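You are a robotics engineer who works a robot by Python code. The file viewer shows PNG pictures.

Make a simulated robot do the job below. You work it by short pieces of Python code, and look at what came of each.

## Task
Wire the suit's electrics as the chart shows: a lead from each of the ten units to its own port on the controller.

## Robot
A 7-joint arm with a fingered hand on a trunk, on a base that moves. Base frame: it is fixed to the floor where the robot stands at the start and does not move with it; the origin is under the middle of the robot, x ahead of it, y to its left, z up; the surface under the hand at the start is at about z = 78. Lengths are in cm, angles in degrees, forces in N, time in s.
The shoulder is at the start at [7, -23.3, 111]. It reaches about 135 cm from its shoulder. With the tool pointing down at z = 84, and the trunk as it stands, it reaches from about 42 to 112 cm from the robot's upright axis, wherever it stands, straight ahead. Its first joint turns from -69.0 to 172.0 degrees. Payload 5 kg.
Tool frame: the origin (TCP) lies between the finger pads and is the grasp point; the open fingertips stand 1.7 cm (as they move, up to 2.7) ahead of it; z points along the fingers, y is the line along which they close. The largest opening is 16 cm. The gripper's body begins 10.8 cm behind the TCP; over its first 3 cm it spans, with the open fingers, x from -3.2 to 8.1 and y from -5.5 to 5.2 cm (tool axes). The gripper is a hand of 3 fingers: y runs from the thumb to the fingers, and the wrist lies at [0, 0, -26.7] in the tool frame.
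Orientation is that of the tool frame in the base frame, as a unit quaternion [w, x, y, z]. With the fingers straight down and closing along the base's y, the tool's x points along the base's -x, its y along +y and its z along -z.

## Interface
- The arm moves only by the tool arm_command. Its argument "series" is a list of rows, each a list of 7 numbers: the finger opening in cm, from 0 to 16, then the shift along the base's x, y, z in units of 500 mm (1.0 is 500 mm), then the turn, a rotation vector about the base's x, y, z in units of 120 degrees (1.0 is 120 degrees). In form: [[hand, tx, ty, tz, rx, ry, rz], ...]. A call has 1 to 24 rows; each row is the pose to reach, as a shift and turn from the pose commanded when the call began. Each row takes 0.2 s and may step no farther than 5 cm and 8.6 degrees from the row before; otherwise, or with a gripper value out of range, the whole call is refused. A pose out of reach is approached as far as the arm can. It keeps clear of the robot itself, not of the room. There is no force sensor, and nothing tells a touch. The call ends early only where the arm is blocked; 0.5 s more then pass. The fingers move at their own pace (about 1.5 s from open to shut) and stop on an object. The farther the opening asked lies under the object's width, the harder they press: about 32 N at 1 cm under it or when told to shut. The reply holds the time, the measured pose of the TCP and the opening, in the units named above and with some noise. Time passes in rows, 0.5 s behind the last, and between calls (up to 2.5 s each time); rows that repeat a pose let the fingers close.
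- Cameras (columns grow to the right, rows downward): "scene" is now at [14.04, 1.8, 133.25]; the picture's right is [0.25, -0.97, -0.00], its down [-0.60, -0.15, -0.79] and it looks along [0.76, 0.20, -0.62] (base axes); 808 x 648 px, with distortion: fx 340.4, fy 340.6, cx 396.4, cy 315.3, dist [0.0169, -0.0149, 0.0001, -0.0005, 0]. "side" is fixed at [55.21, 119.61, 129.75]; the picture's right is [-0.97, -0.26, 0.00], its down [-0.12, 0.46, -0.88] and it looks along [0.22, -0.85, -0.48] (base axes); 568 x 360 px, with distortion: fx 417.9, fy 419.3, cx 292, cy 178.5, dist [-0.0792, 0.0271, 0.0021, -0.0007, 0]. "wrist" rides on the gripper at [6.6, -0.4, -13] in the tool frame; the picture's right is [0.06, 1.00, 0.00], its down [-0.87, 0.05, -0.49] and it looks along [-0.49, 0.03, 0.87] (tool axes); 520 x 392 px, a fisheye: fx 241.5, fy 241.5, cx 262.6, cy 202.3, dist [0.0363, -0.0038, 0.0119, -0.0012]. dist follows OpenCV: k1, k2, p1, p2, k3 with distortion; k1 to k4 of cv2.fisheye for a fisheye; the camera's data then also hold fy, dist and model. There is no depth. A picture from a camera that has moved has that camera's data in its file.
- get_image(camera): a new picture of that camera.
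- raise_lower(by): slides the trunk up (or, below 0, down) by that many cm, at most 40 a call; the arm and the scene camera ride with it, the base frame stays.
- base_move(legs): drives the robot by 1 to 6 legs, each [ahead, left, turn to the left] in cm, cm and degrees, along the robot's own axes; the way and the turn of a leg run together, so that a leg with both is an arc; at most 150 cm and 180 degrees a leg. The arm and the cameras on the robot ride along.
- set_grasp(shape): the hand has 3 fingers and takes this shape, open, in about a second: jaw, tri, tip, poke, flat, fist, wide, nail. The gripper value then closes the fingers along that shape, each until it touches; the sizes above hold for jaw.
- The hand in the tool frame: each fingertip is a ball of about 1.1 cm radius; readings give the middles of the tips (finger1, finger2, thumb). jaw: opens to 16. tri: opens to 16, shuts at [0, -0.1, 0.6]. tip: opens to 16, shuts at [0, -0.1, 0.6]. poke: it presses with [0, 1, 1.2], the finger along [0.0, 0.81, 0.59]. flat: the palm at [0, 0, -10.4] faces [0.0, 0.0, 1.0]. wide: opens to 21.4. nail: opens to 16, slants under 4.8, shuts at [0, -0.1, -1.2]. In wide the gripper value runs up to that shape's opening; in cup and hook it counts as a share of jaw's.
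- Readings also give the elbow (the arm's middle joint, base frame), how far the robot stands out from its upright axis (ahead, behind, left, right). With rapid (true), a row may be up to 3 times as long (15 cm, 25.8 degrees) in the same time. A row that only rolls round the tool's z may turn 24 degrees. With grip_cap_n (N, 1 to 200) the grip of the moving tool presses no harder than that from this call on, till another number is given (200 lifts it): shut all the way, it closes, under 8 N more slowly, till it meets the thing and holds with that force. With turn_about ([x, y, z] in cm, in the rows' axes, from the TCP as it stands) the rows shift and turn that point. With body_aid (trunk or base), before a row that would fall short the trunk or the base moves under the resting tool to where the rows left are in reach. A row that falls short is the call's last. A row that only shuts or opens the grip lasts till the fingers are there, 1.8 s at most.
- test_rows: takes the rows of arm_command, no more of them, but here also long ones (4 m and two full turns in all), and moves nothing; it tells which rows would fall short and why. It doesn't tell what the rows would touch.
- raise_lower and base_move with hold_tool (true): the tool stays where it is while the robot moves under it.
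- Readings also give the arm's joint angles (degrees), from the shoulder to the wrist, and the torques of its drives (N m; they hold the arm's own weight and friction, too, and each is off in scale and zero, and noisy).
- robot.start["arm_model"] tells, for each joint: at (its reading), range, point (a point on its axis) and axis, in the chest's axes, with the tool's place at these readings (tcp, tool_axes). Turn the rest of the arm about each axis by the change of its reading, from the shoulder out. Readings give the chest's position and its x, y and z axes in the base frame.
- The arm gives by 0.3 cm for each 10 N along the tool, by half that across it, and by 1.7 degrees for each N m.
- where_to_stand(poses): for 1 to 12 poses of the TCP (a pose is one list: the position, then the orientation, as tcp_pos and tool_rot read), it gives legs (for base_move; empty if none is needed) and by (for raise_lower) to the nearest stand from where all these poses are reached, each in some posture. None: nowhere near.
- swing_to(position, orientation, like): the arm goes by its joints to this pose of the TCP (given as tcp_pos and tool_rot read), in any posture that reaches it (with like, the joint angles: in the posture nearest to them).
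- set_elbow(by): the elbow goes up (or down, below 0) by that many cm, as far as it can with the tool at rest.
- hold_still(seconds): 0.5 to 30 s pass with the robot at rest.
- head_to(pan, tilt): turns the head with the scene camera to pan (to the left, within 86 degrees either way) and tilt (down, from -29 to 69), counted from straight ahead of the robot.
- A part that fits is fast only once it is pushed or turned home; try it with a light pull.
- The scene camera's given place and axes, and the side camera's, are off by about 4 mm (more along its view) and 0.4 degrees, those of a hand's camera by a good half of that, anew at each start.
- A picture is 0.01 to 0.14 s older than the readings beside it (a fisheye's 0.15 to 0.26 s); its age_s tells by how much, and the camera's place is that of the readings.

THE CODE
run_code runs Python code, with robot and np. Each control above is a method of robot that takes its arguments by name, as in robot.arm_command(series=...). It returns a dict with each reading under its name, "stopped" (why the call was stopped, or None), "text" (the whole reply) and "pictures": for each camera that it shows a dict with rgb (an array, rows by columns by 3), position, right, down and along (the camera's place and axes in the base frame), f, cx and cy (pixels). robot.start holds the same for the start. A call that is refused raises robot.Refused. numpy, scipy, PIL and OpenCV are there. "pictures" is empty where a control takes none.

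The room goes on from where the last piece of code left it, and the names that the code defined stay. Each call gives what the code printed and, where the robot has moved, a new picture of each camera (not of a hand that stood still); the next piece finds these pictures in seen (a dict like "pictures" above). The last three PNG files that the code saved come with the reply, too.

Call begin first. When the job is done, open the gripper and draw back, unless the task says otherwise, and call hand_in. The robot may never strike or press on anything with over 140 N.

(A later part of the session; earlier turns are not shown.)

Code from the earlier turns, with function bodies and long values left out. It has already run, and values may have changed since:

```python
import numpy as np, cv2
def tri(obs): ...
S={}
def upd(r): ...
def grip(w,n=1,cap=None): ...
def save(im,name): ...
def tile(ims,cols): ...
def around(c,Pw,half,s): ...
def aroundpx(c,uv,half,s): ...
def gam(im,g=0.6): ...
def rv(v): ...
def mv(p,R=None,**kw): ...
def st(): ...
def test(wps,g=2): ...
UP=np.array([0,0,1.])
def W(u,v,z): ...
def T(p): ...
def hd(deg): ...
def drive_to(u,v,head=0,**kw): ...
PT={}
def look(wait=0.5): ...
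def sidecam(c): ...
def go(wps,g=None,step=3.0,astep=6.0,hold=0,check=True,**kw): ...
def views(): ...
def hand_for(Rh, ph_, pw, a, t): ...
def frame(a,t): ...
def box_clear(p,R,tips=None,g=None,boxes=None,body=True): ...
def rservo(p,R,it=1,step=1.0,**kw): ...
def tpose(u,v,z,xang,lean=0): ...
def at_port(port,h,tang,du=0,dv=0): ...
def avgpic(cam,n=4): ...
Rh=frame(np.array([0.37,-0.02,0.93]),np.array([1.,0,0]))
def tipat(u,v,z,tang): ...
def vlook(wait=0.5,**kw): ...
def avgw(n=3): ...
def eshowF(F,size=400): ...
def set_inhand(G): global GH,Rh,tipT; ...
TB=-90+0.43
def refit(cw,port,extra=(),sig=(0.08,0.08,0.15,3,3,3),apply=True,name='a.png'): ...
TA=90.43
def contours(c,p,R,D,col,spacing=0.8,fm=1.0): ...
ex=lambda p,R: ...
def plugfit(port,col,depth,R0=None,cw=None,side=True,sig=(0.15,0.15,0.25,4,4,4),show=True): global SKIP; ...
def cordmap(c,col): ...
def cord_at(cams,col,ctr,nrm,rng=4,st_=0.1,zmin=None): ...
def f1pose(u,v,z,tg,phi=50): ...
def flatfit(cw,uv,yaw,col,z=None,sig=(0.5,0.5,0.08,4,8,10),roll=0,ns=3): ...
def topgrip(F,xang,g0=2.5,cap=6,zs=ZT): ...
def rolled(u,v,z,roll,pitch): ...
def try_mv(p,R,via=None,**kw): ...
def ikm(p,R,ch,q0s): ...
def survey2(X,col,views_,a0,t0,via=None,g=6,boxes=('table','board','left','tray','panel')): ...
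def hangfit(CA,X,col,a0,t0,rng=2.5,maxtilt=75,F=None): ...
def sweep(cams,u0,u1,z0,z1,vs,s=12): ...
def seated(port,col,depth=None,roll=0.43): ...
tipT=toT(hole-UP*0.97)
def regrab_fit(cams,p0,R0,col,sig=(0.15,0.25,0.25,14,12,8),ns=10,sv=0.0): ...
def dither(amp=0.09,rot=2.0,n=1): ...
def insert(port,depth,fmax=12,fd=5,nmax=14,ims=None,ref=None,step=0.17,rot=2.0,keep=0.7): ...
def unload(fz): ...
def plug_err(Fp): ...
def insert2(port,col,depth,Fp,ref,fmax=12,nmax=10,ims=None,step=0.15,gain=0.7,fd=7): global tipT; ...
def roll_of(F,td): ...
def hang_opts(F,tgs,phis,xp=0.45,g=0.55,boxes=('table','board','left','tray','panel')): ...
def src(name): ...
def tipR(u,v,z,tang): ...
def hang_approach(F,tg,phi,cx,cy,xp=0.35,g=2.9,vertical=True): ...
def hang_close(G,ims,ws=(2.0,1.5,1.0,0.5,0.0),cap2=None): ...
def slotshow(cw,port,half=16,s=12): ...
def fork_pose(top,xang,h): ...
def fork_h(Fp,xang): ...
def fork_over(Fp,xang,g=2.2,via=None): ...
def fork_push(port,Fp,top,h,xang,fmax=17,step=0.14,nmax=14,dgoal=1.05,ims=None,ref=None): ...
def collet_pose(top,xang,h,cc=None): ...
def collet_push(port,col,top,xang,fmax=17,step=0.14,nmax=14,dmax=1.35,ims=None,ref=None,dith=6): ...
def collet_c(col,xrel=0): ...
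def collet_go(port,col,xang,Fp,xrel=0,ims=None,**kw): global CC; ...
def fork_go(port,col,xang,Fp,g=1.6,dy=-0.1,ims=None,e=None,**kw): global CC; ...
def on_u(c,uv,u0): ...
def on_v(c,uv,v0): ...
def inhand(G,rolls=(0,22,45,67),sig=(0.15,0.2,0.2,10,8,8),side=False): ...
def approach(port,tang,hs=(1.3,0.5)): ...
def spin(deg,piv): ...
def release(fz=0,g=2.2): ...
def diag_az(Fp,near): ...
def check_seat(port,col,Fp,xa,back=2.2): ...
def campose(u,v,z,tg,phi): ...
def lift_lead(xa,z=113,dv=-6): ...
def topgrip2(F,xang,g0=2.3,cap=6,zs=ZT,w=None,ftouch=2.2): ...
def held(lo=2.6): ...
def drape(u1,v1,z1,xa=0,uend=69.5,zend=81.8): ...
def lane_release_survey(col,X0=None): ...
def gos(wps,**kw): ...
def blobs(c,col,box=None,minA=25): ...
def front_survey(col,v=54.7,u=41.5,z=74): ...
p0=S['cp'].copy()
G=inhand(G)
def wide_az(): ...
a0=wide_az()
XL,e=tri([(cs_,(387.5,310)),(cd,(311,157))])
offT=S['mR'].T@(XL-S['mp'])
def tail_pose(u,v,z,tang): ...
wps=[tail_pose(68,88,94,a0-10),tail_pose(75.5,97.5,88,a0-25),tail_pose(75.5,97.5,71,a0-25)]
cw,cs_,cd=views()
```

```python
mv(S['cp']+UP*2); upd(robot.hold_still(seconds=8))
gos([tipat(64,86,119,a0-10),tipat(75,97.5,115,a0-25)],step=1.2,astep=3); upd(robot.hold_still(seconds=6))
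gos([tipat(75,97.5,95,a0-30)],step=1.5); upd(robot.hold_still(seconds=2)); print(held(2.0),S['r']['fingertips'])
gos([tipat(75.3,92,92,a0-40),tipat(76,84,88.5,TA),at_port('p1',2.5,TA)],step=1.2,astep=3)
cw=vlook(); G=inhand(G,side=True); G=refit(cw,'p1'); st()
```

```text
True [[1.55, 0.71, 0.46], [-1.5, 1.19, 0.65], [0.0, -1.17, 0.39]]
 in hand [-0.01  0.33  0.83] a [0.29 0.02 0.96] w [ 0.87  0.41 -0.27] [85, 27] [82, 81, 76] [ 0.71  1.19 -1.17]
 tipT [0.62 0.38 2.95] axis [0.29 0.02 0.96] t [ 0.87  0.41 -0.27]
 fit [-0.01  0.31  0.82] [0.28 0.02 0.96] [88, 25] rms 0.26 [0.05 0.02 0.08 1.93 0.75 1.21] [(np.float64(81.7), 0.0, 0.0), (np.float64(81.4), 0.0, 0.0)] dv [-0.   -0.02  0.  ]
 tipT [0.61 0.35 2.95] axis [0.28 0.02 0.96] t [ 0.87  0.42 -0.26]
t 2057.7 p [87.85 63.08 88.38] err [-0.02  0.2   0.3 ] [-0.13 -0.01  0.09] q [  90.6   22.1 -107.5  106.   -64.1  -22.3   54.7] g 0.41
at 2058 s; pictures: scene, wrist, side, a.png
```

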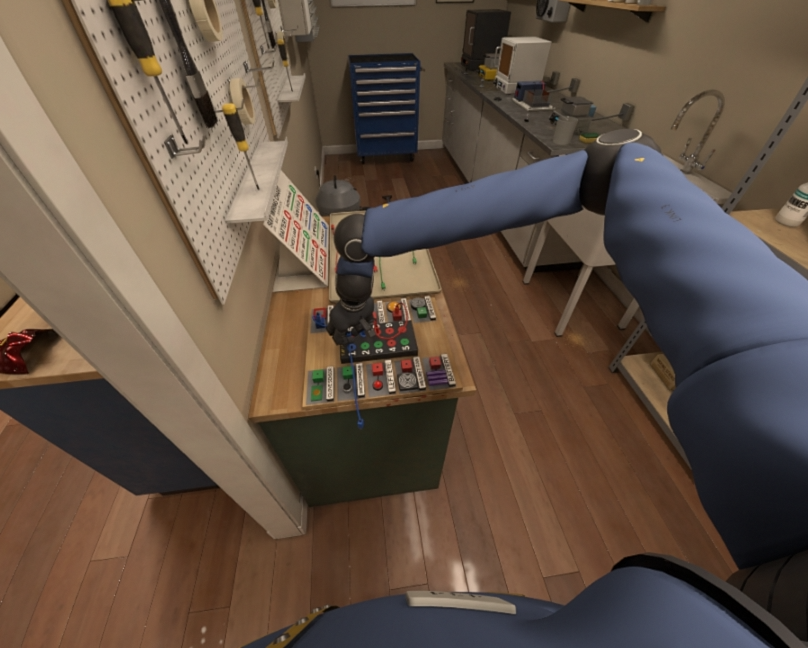

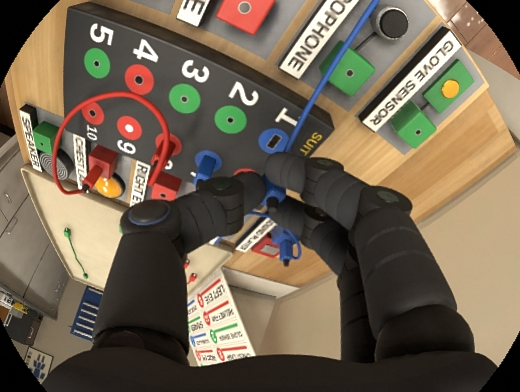

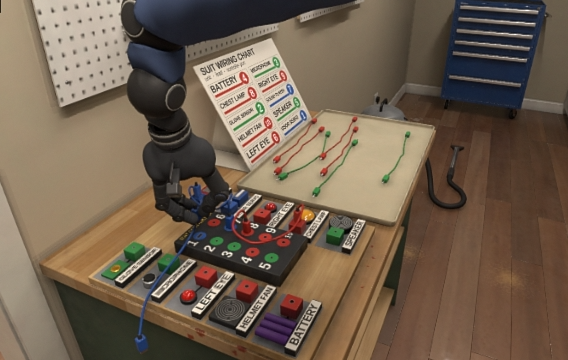

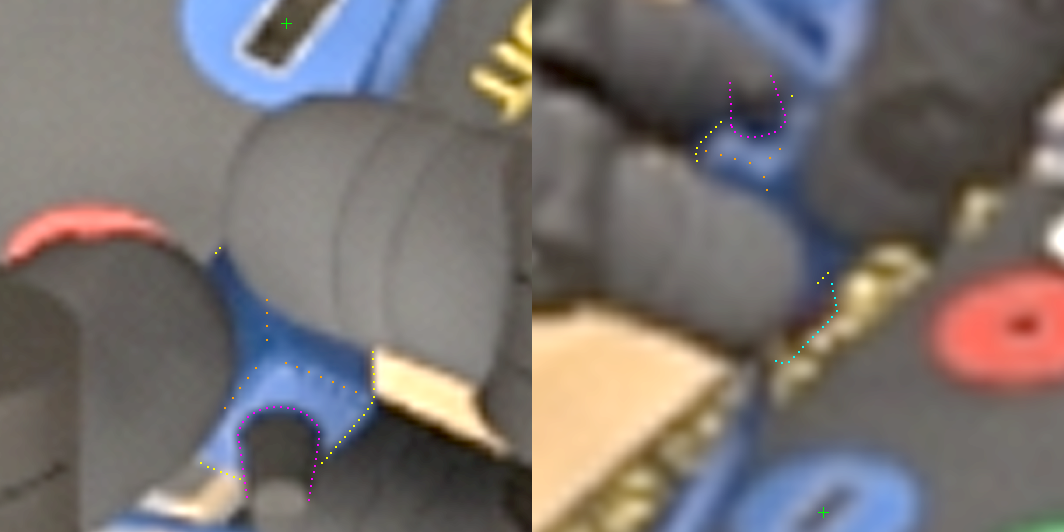

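```python
cw=approach('p1',TA); ims=[]
log=insert('p1',0.55,fmax=8,fd=3.5,nmax=7,ims=ims,step=0.15,rot=1.5)
ref=S['ref']
Fp=plugfit('p1','b',max(log[-1][0],0),R0=S['vR']@GH['R'],cw=S['cw']); ims+=eshowF(Fp,288)
save(tile(ims,5),'a.png')
```

```text
fit [-0.02  0.3   0.84] [0.29 0.01 0.96] [87, 27] rms 0.24 [0.04 0.02 0.07 2.18 0.73 1.  ] [(np.float64(81.0), 0.0, 0.0), (np.float64(80.9), 0.0, 0.1)] dv [ 0.   -0.03  0.01]
 tipT [0.61 0.31 2.97] axis [0.29 0.01 0.96] t [ 0.87  0.42 -0.26]
 fit [-0.03  0.3   0.83] [0.27 0.01 0.96] [82, 23] rms 0.23 [0.04 0.02 0.07 2.01 0.81 1.16] [(np.float64(72.3), 0.0, 0.0), (np.float64(72.3), 0.0, 0.1)] dv [ 0.01 -0.04  0.02]
 tipT [0.58 0.31 2.97] axis [0.27 0.01 0.96] t [ 0.87  0.43 -0.25]
  vservo [ 0.03 -0.1  -0.13] [-0.03  0.04  0.2 ] 53
  vservo [ 0.   -0.03 -0.1 ] [-0.04  0.07  0.15] 48
  vservo [-0.02  0.02 -0.08] [-0.14  0.06  0.14] 51
  d -0.04 F -0.2 [-0.03 -0.09] [ 0.71  1.19 -1.08]
  d 0.27 F -3.4 [ 0.01 -0.05] [ 0.57  1.33 -1.08]
  d 0.31 F 0.1 [0.   0.04] [ 0.57  1.33 -1.08]
  d 0.35 F 1.4 [0.03 0.03] [ 0.57  1.33 -1.08]
  d 0.65 F -0.8 [-0.04  0.06] [ 0.57  1.33 -1.08]
  depth -0.34 axis [ 0.02  0.06 -1.  ] n [ 1.   -0.02  0.02] [117, 29] sdz 0.05
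at 2072 s; pictures: scene, wrist, side, b.png, a.png
```

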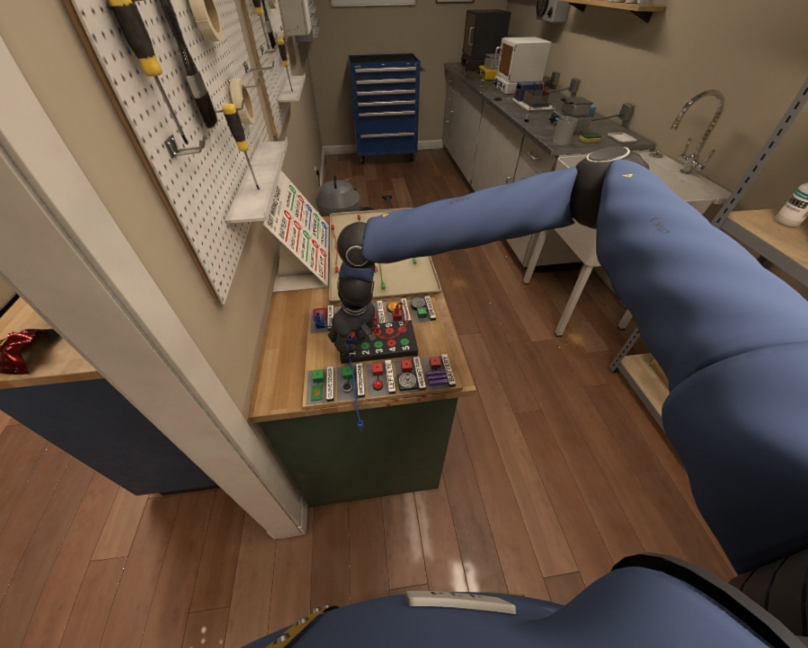

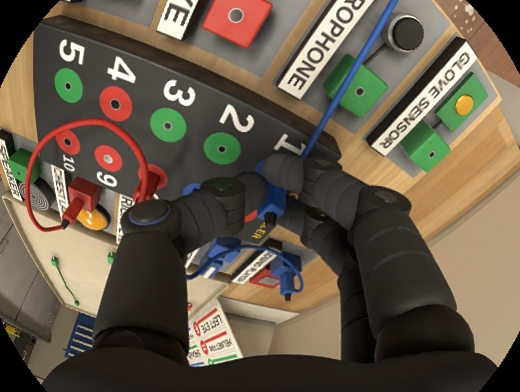

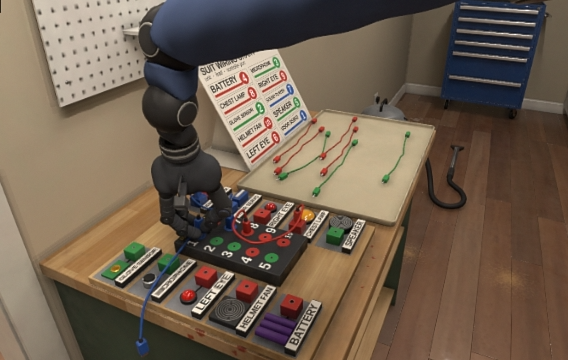

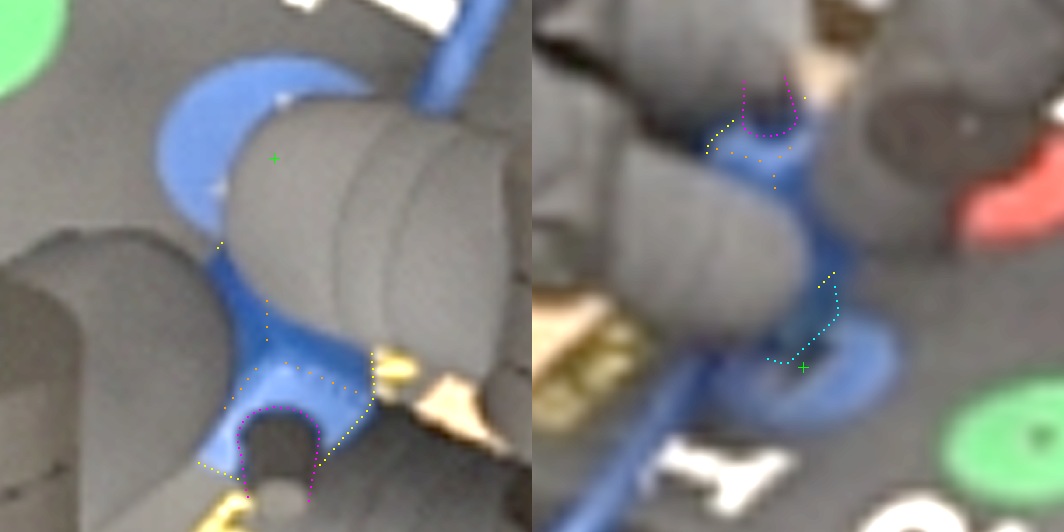

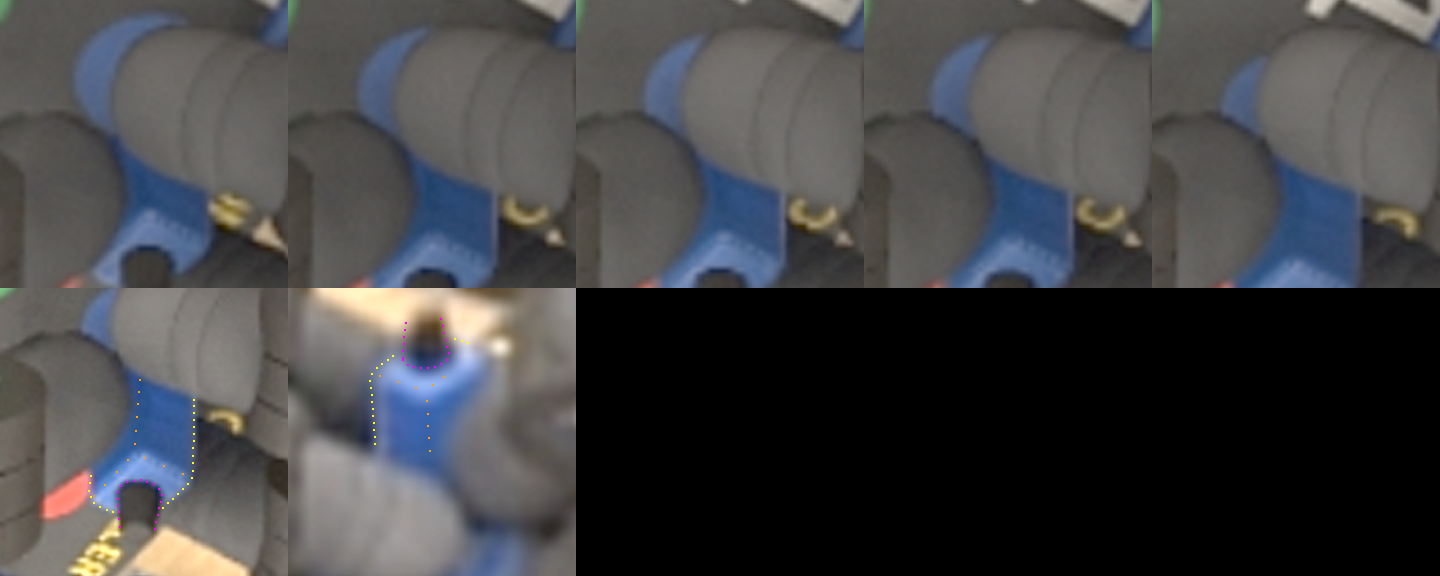

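```python
cd=sidecam(avgpic('side',3)[0]); hole=W(*PT['p1']); ims=[gam(around(cd,hole+UP*1.5,26,8),0.6),gam(aroundpx(avgw(2),(271,185),52,4),0.6)]
mv(S['cp']+UP*2.0,step=0.5); cw=vlook(); cd=sidecam(avgpic('side',3)[0]); print(S['tips'][:,1])
ims+=[gam(around(cd,hole+UP*2.5,26,8),0.6),gam(aroundpx(avgw(2),(271,185),52,4),0.6)]
save(tile(ims,2),'a.png')
```

```text
[ 0.57  1.25 -1.08]
at 2076 s; pictures: scene, wrist, side, a.png
```

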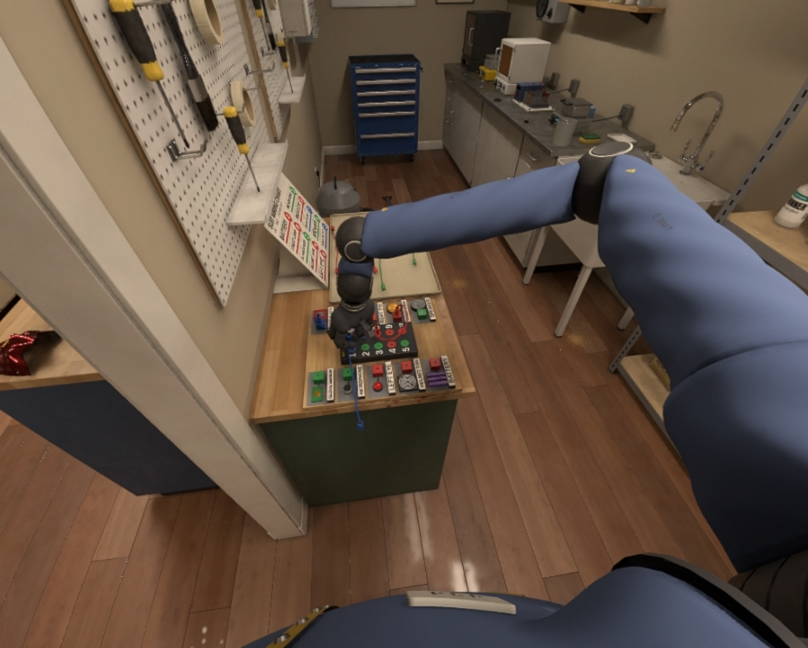

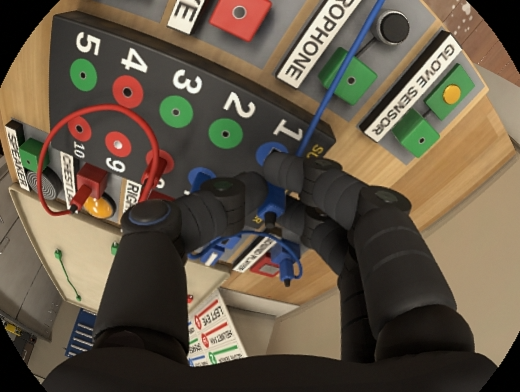

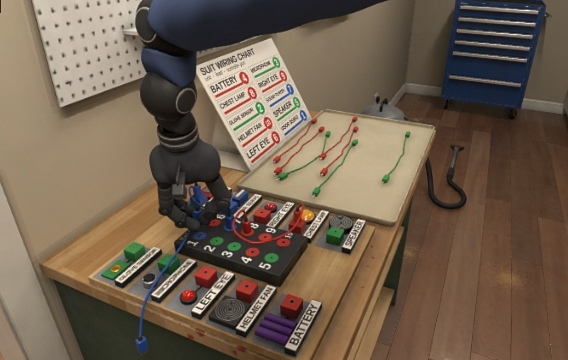

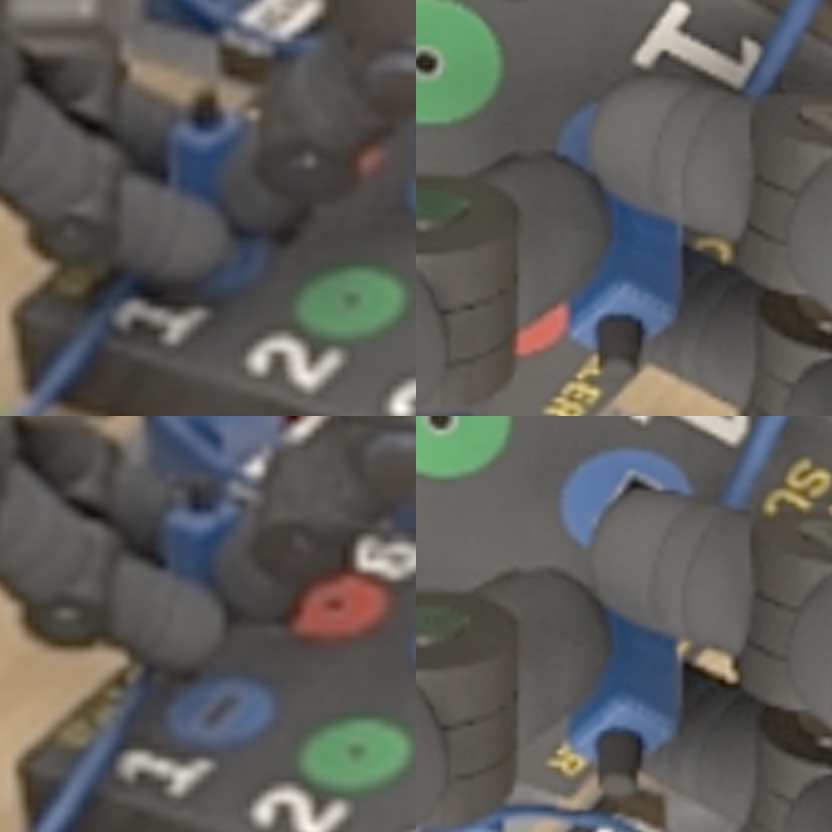

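```python
Gq=dict(GH); Gq['p']=GH['p']-GH['R'][:,0]*1.0; G=inhand(Gq,side=True)
def tdir_pose(u,v,z,t):
    # plug upright with its tip at u,v,z and the hand leaning toward t
    a=Rh[:,0]; Rt=frame(a,np.array([1.,0,0])); return hand_for(Rt,tipT,W(u,v,z),-UP,hd(t))
gos([tdir_pose(76,84,93,119),tdir_pose(76,95,102,119),tdir_pose(75,97,119,119)],step=1.3); upd(robot.hold_still(seconds=2))
gos([tdir_pose(58,92,120,110),tdir_pose(50,72,120,90)],step=1.3,astep=3); print(S['r']['fingertips'])
drive_to(70,137,-90,hold_tool=True); S['off']=np.zeros(3)
gos([tdir_pose(50,58,118,45),tdir_pose(48,54.7,116,5)],step=1.3,astep=3); upd(robot.hold_still(seconds=6))
cw,cs_,cd=views(); st()
```

```text
in hand [-0.39  0.32 -0.1 ] a [0.35 0.09 0.93] w [ 0.84  0.41 -0.35] [113, 23] [100, 98, 96] [ 0.57  1.25 -1.08]
 tipT [0.39 0.51 1.97] axis [0.35 0.09 0.93] t [ 0.84  0.41 -0.35]
[[1.57, 0.57, 0.4], [-1.48, 1.25, 0.69], [0.01, -1.08, 0.23]]
base [ 69.98 137.06   0.  ] -89.9 tcp [ 49.58  72.42 122.16]
t 2114.0 p [ 56.77  46.31 118.03] err [ 0.04 -0.02  0.01] [ 0.18 -0.16  0.41] q [ 127.7   14.1 -136.    90.9  -78.8   30.6  145.2] g 0.4
at 2114 s; pictures: scene, wrist, side
```

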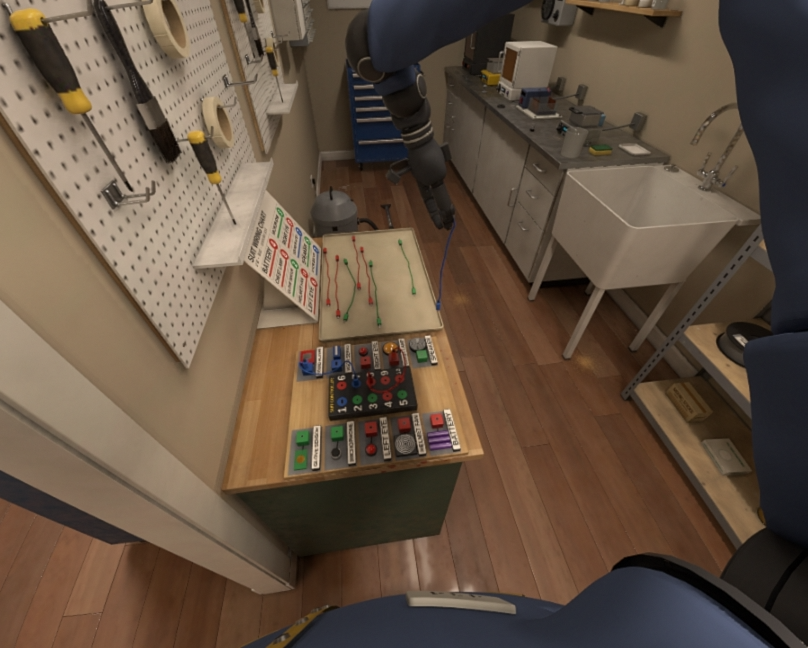

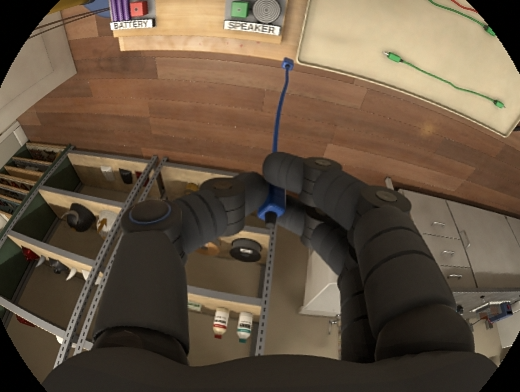

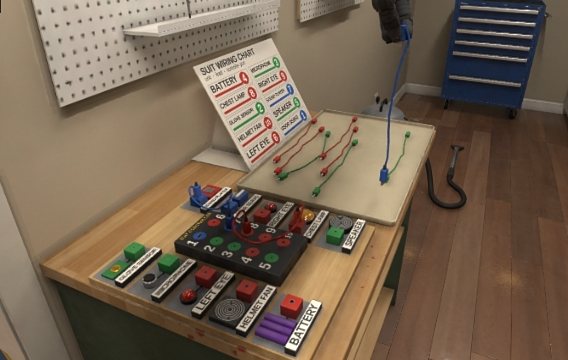

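```python
XL,e=tri([(cs_,(438.5,305)),(cd,(384,174.5))]); print(T(XL),e); d=T(XL)-np.array([48,54.7,116]); print(d)
u0=41.8-d[0]; v0=54.7-d[1]; z0=73.0-d[2]
gos([tdir_pose(u0,v0,114,5),tdir_pose(u0,v0,z0,5)],step=1.2); upd(robot.hold_still(seconds=2))
go([tdir_pose(u0+3,v0,z0-0.3,5),tdir_pose(50,54.7,z0-1.5,5),tdir_pose(56,54.7,93.5,5),tdir_pose(61,54.7,88,5),tdir_pose(64,54.7,83,5)],step=1.2)
cw,cs_,cd=views(); print(S['tips'][:,1])
save(tile([cs_['rgb'][260:420,330:490].repeat(4,0).repeat(4,1),cd['rgb'][150:310,270:430].repeat(4,0).repeat(4,1)],2),'a.png')
```

```text
[47.72 54.77 91.13] [0.2306350818101276, 0.3400985591946329]
[ -0.28   0.07 -24.87]
[ 0.57  1.25 -1.08]
at 2128 s; pictures: scene, wrist, side, a.png
```

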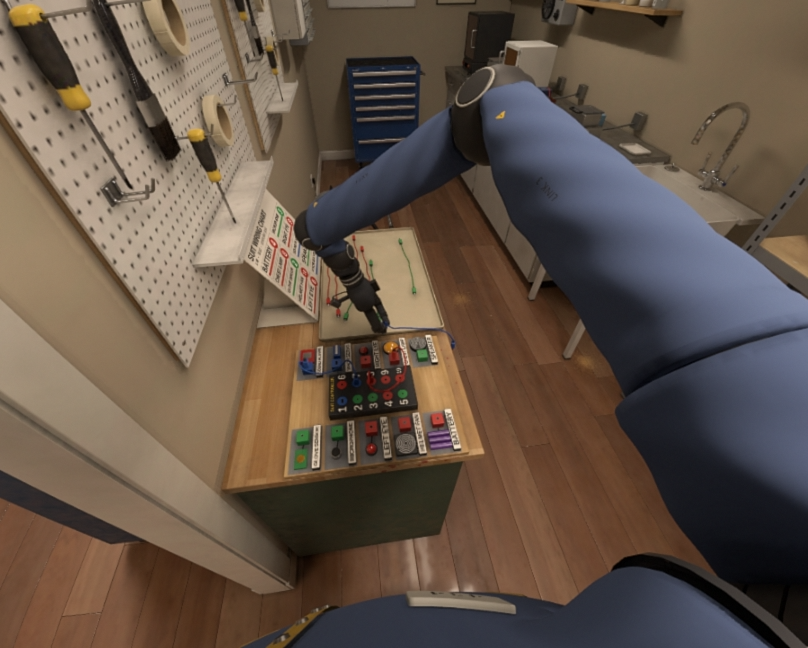

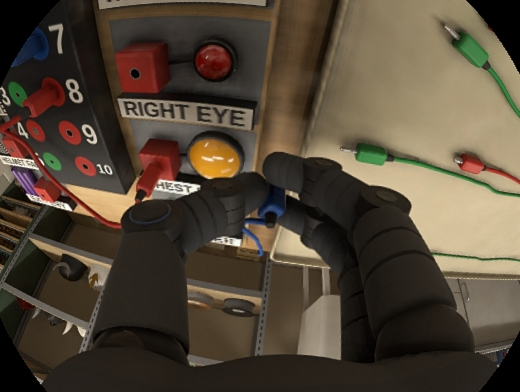

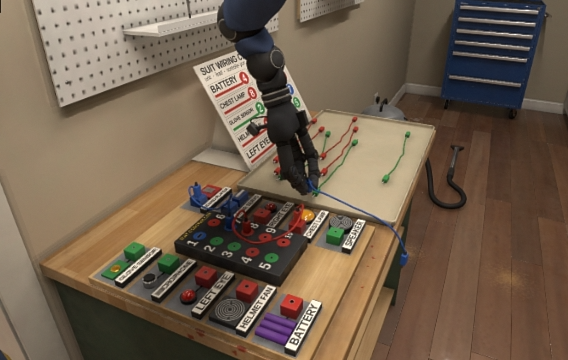

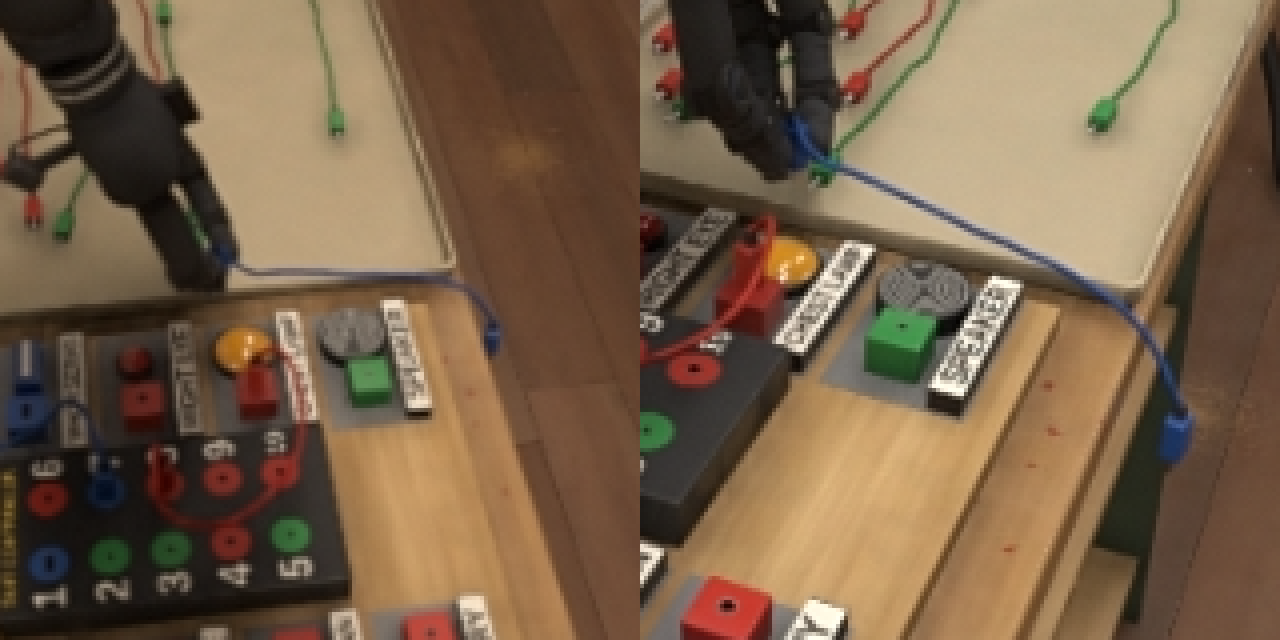

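```python
XL,e=tri([(cs_,(453,344.5)),(cd,(404,259))]); print(T(XL),e)
p,R=tdir_pose(68.5,54.7,82,5); Q=rv(hd(90)*np.radians(-48)); R2=Q@R; print(T(R2[:,2]),T(R2@GH['R'][:,0]))
p2=W(68.6,54.7,82.1)
print(box_clear(p2,R2,tips=S['tips'],boxes=('board','tray','right')))
go([(p,R),(p2+UP*1.2,R2)],step=1.0,astep=4); cw=rservo(p2,R2,it=1)
cw,cs_,cd=views(); print(S['tips'][:,1])
save(tile([cs_['rgb'][260:420,330:490].repeat(4,0).repeat(4,1),cd['rgb'][150:310,270:430].repeat(4,0).repeat(4,1)],2),'a.png')
```

```text
[41.48 54.98 72.54] [0.1436983603415653, 0.221688968862888]
[ 0.46  0.06 -0.89] [ 0.74 -0.   -0.67]
{'board': 1.25, 'tray': 0.01, 'right': -0.12}
[ 0.57  1.25 -1.08]
at 2136 s; pictures: scene, wrist, side, a.png
```

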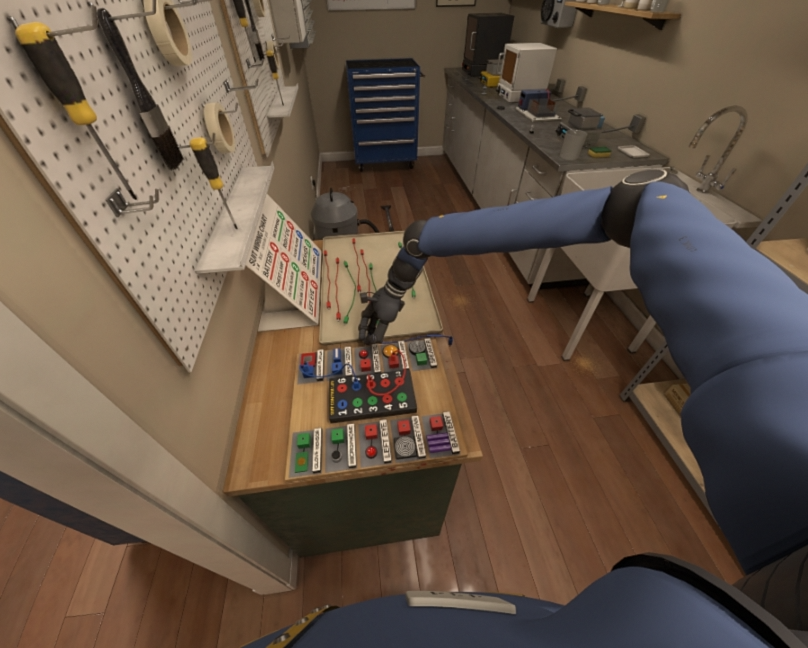

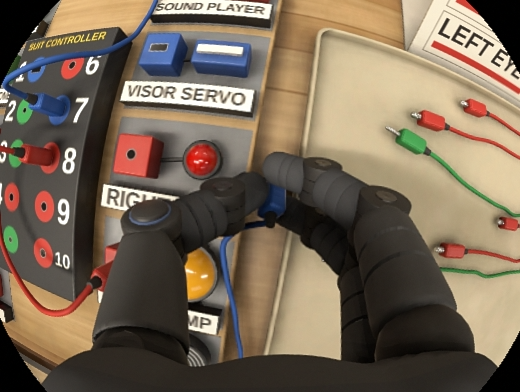

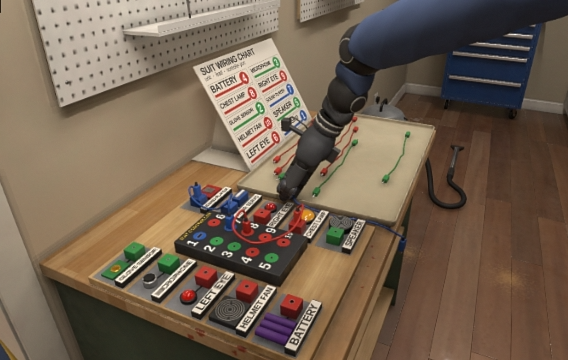

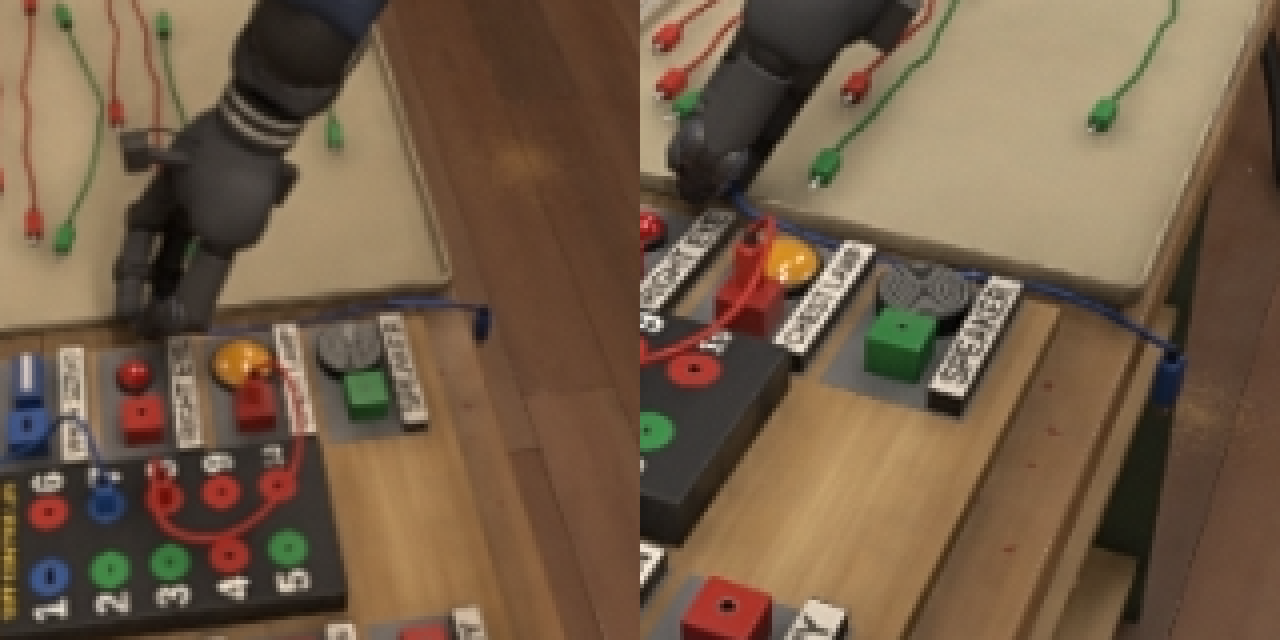

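```python
mv(S['cp']+hd(180)*1.8,step=0.5)
grip(0.9,1,cap=5); grip(1.5); grip(2.2,2); cw=look(1.0); im=cw['rgb']
gos([(S['cp']+UP*7,S['cR']),tpose(58,56,98,45),tpose(44,58,96,110),tpose(33,58,90,165)],step=2.5,g=3)
save(im,'b.png')
F=front_survey('b')
hang_opts(F,[135,150,165,180,195,210,225],[55,62,68])
```

```text
(260.0, 189.0) 9.550000190734863 [41.5  54.26 73.55]
 plug [41.2  54.18 73.62] a [ 0.02 -0.   -1.  ] w [ 0.2   0.98 -0.  ] [164, 169, 177] rms 0.24 sd [0.06 0.04 0.04 1.03 0.38 0.27] [411, 395, 391, 300, 283, 269]
135 roll -33 [(55, -0.74, -0.14, 0.36), (62, -0.86, -0.18, 0.41), (68, -0.96, -0.2, 0.44)]
150 roll -18 [(55, -0.17, -0.04, 0.22), (62, -0.32, -0.1, 0.27), (68, -0.48, -0.12, 0.3)]
165 roll -3 [(55, 0.27, 0.0, 0.1), (62, 0.26, -0.02, 0.15), (68, 0.22, -0.02, 0.19)]
180 roll 12 [(55, 0.76, 0.02, 0.15), (62, 0.67, 0.04, 0.2), (68, 0.6, 0.08, 0.23)]
195 roll 27 [(55, 1.2, 0.1, 0.32), (62, 1.06, 0.16, 0.35), (68, 0.99, 0.18, 0.4)]
210 roll 42 [(55, 0.7, 0.14, 0.38), (62, 0.64, 0.14, 0.43), (68, 0.55, 0.16, 0.46)]
225 roll 57 [(55, 0.01, 0.12, 0.32), (62, -0.3, 0.1, 0.36), (68, -0.51, 0.06, 0.4)]
at 2159 s; pictures: scene, wrist, side, b.png, a.png
```

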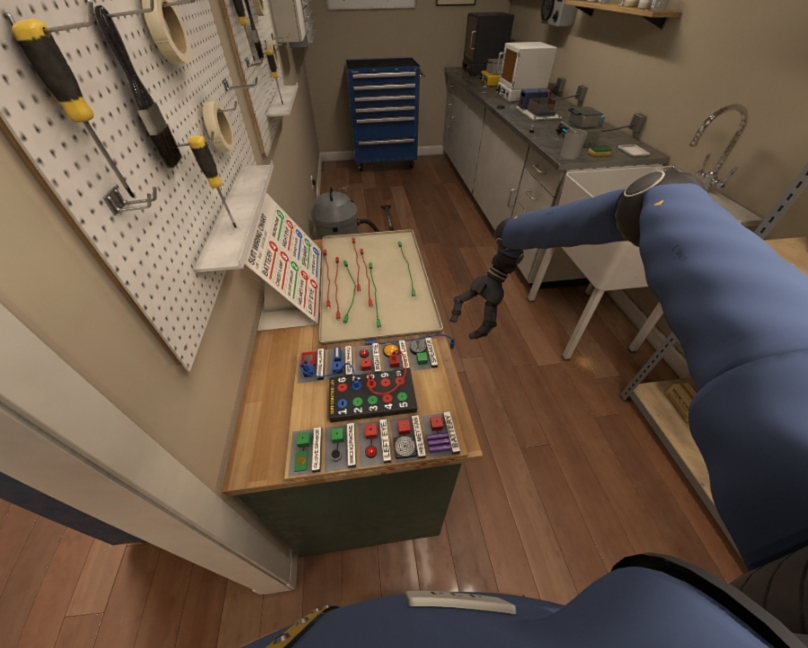

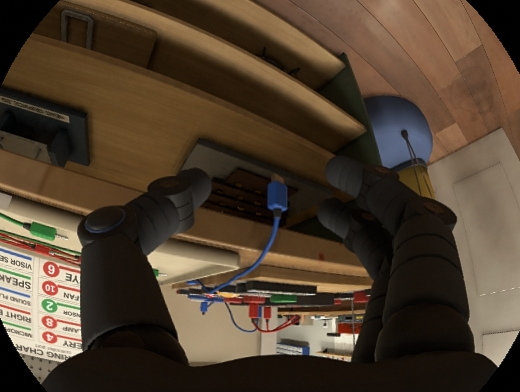

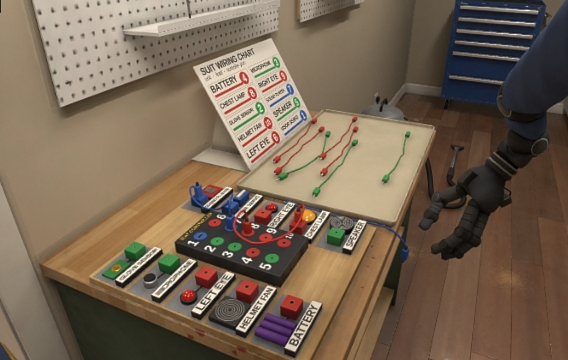

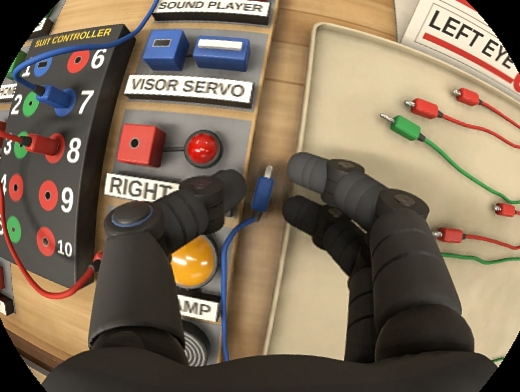

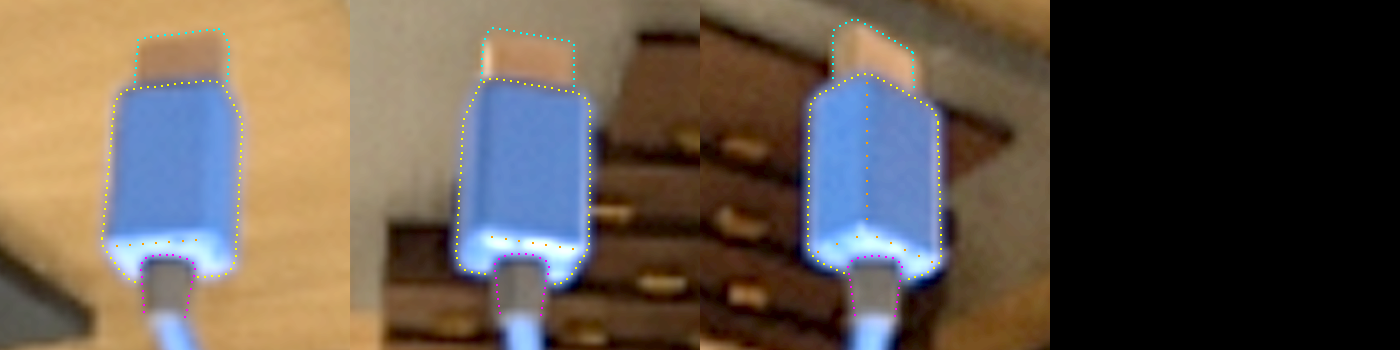

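```python
G,ims=hang_approach(F,207,60,0.1,0.38,xp=0.38,g=2.9)
G=hang_close(G,ims,ws=(1.9,1.4,0.9,0.0),cap2=8)
p0=S['cp'].copy()
go([(p0+hd(180)*0.5+UP*4,None),(p0+UP*12,None)],step=1.5)
G=inhand(G); print(wide_az())
```

```text
refit [41.09 54.04 73.73] [ 0.03  0.01 -1.  ] [0.2  0.98 0.01] [211, 165, 173, 182] 0.25
 in hand [0.34 0.33 0.71] a [0.46 0.01 0.89] w [-0.53  0.81  0.26] [237] rms 0.22 [(np.float64(169.8), 0.0, 0.0), (np.float64(169.7), 0.0, 0.0), (np.float64(169.7), 0.0, 0.1)]
 want [0.28 0.38 0.83]
1.9 [ 1.94  2.01 -2.12]
1.4 [ 1.73  1.71 -1.87]
0.9 [ 1.53  1.67 -1.7 ]
0.0 [ 1.36  1.5  -1.73]
[ 1.08  1.49 -1.45]
 in hand [0.33 0.38 0.84] a [0.45 0.02 0.89] w [-0.65  0.69  0.31] [108] rms 0.26 [(np.float64(87.8), 0.0, 0.0), (np.float64(82.3), 0.06, 5.5), (np.float64(82.2), 0.06, 5.4), (np.float64(81.6), 0.06, 5.4), (np.float64(81.5), 0.06, 5.4)]
 in hand [0.25 0.48 0.91] a [0.41 0.06 0.91] w [-0.48  0.86  0.16] [127] [119, 117, 109] [ 1.19  1.52 -1.45]
 tipT [1.17 0.6  2.93] axis [0.41 0.06 0.91] t [ 0.48 -0.86 -0.16]
-92.76614490575635
at 2176 s; pictures: scene, wrist, side, a.png
```

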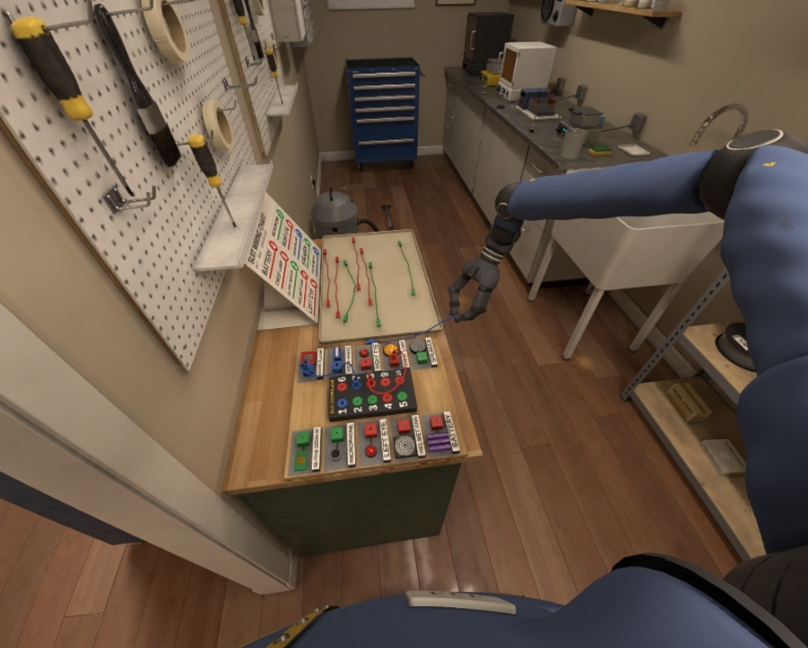

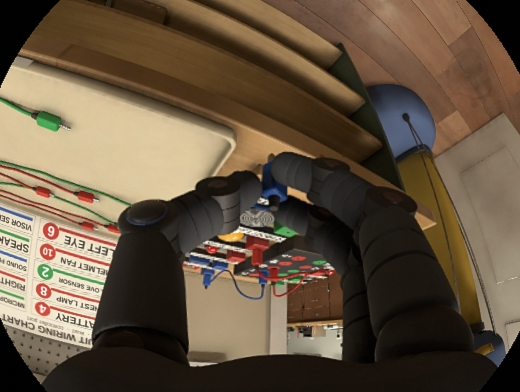

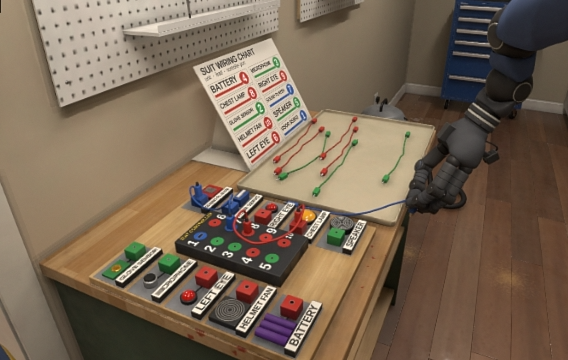

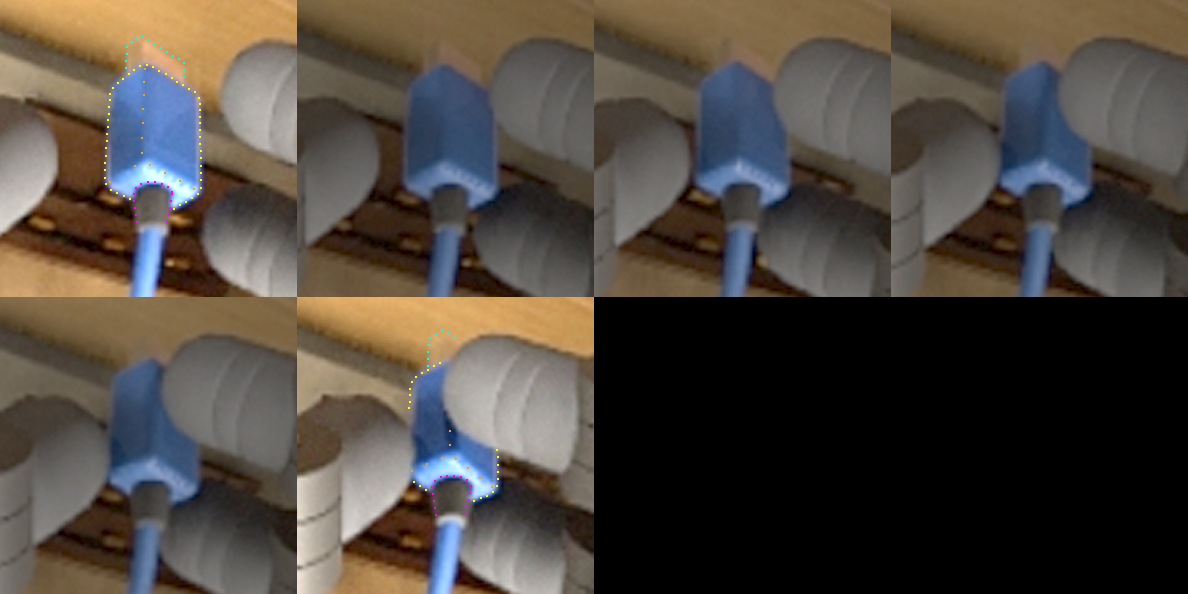

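```python
grip(0,2,cap=9)
gos([tipat(48,54.5,98,TB),tipat(57,54.5,110,TB),tipat(57,56,119,TB)],step=1.5); upd(robot.hold_still(seconds=3))
gos([tipat(58,72,120,TB)],step=1.2)
drive_to(73,153,-90,hold_tool=True); S['off']=np.zeros(3)
gos([tipat(66,86,119,TB),tipat(79,97,115,TB)],step=1.2,astep=3); upd(robot.hold_still(seconds=6))
gos([tipat(79,97,95,TB)],step=1.5); upd(robot.hold_still(seconds=2)); print(S['r']['fingertips'])
gos([tipat(79,92,92,TB),tipat(77.8,84,88.5,TB),at_port('p1',2.5,TB)],step=1.2,astep=3)
cw=vlook(); G=inhand(G,side=True); G=refit(cw,'p1'); st()
save(gam(around(sidecam(avgpic('side',2)[0]),W(*PT['p1'])+UP*3,45,7),0.7),'b.png')
```

```text
base [ 72.92 152.63   0.  ] -90.1 tcp [ 57.88  71.76 123.17]
[[1.5, 1.47, 0.59], [-1.44, 0.9, 0.42], [0.02, -1.22, 0.27]]
 in hand [0.41 0.44 0.97] a [ 0.13 -0.02  0.99] w [-0.45  0.89  0.08] [105, 25] [109, 106, 104] [ 1.47  0.9  -1.22]
 tipT [0.7  0.39 3.17] axis [ 0.13 -0.02  0.99] t [ 0.45 -0.89 -0.08]
 fit [0.41 0.43 0.96] [ 0.13 -0.02  0.99] [102, 25] rms 0.24 [0.03 0.01 0.06 1.64 0.33 0.35] [(np.float64(115.9), 0.0, 0.0), (np.float64(115.5), 0.0, 0.2)] dv [-0.01 -0.   -0.  ]
 tipT [0.7  0.39 3.16] axis [ 0.13 -0.02  0.99] t [ 0.45 -0.89 -0.08]
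t 2220.5 p [88.3  62.24 88.24] err [ 0.03 -0.01  0.05] [ 0.01  0.13 -0.1 ] q [  92.5   23.7 -112.8   90.5  -50.9   19.3  -51.3] g 0.7
at 2220 s; pictures: scene, wrist, side, a.png, b.png
```

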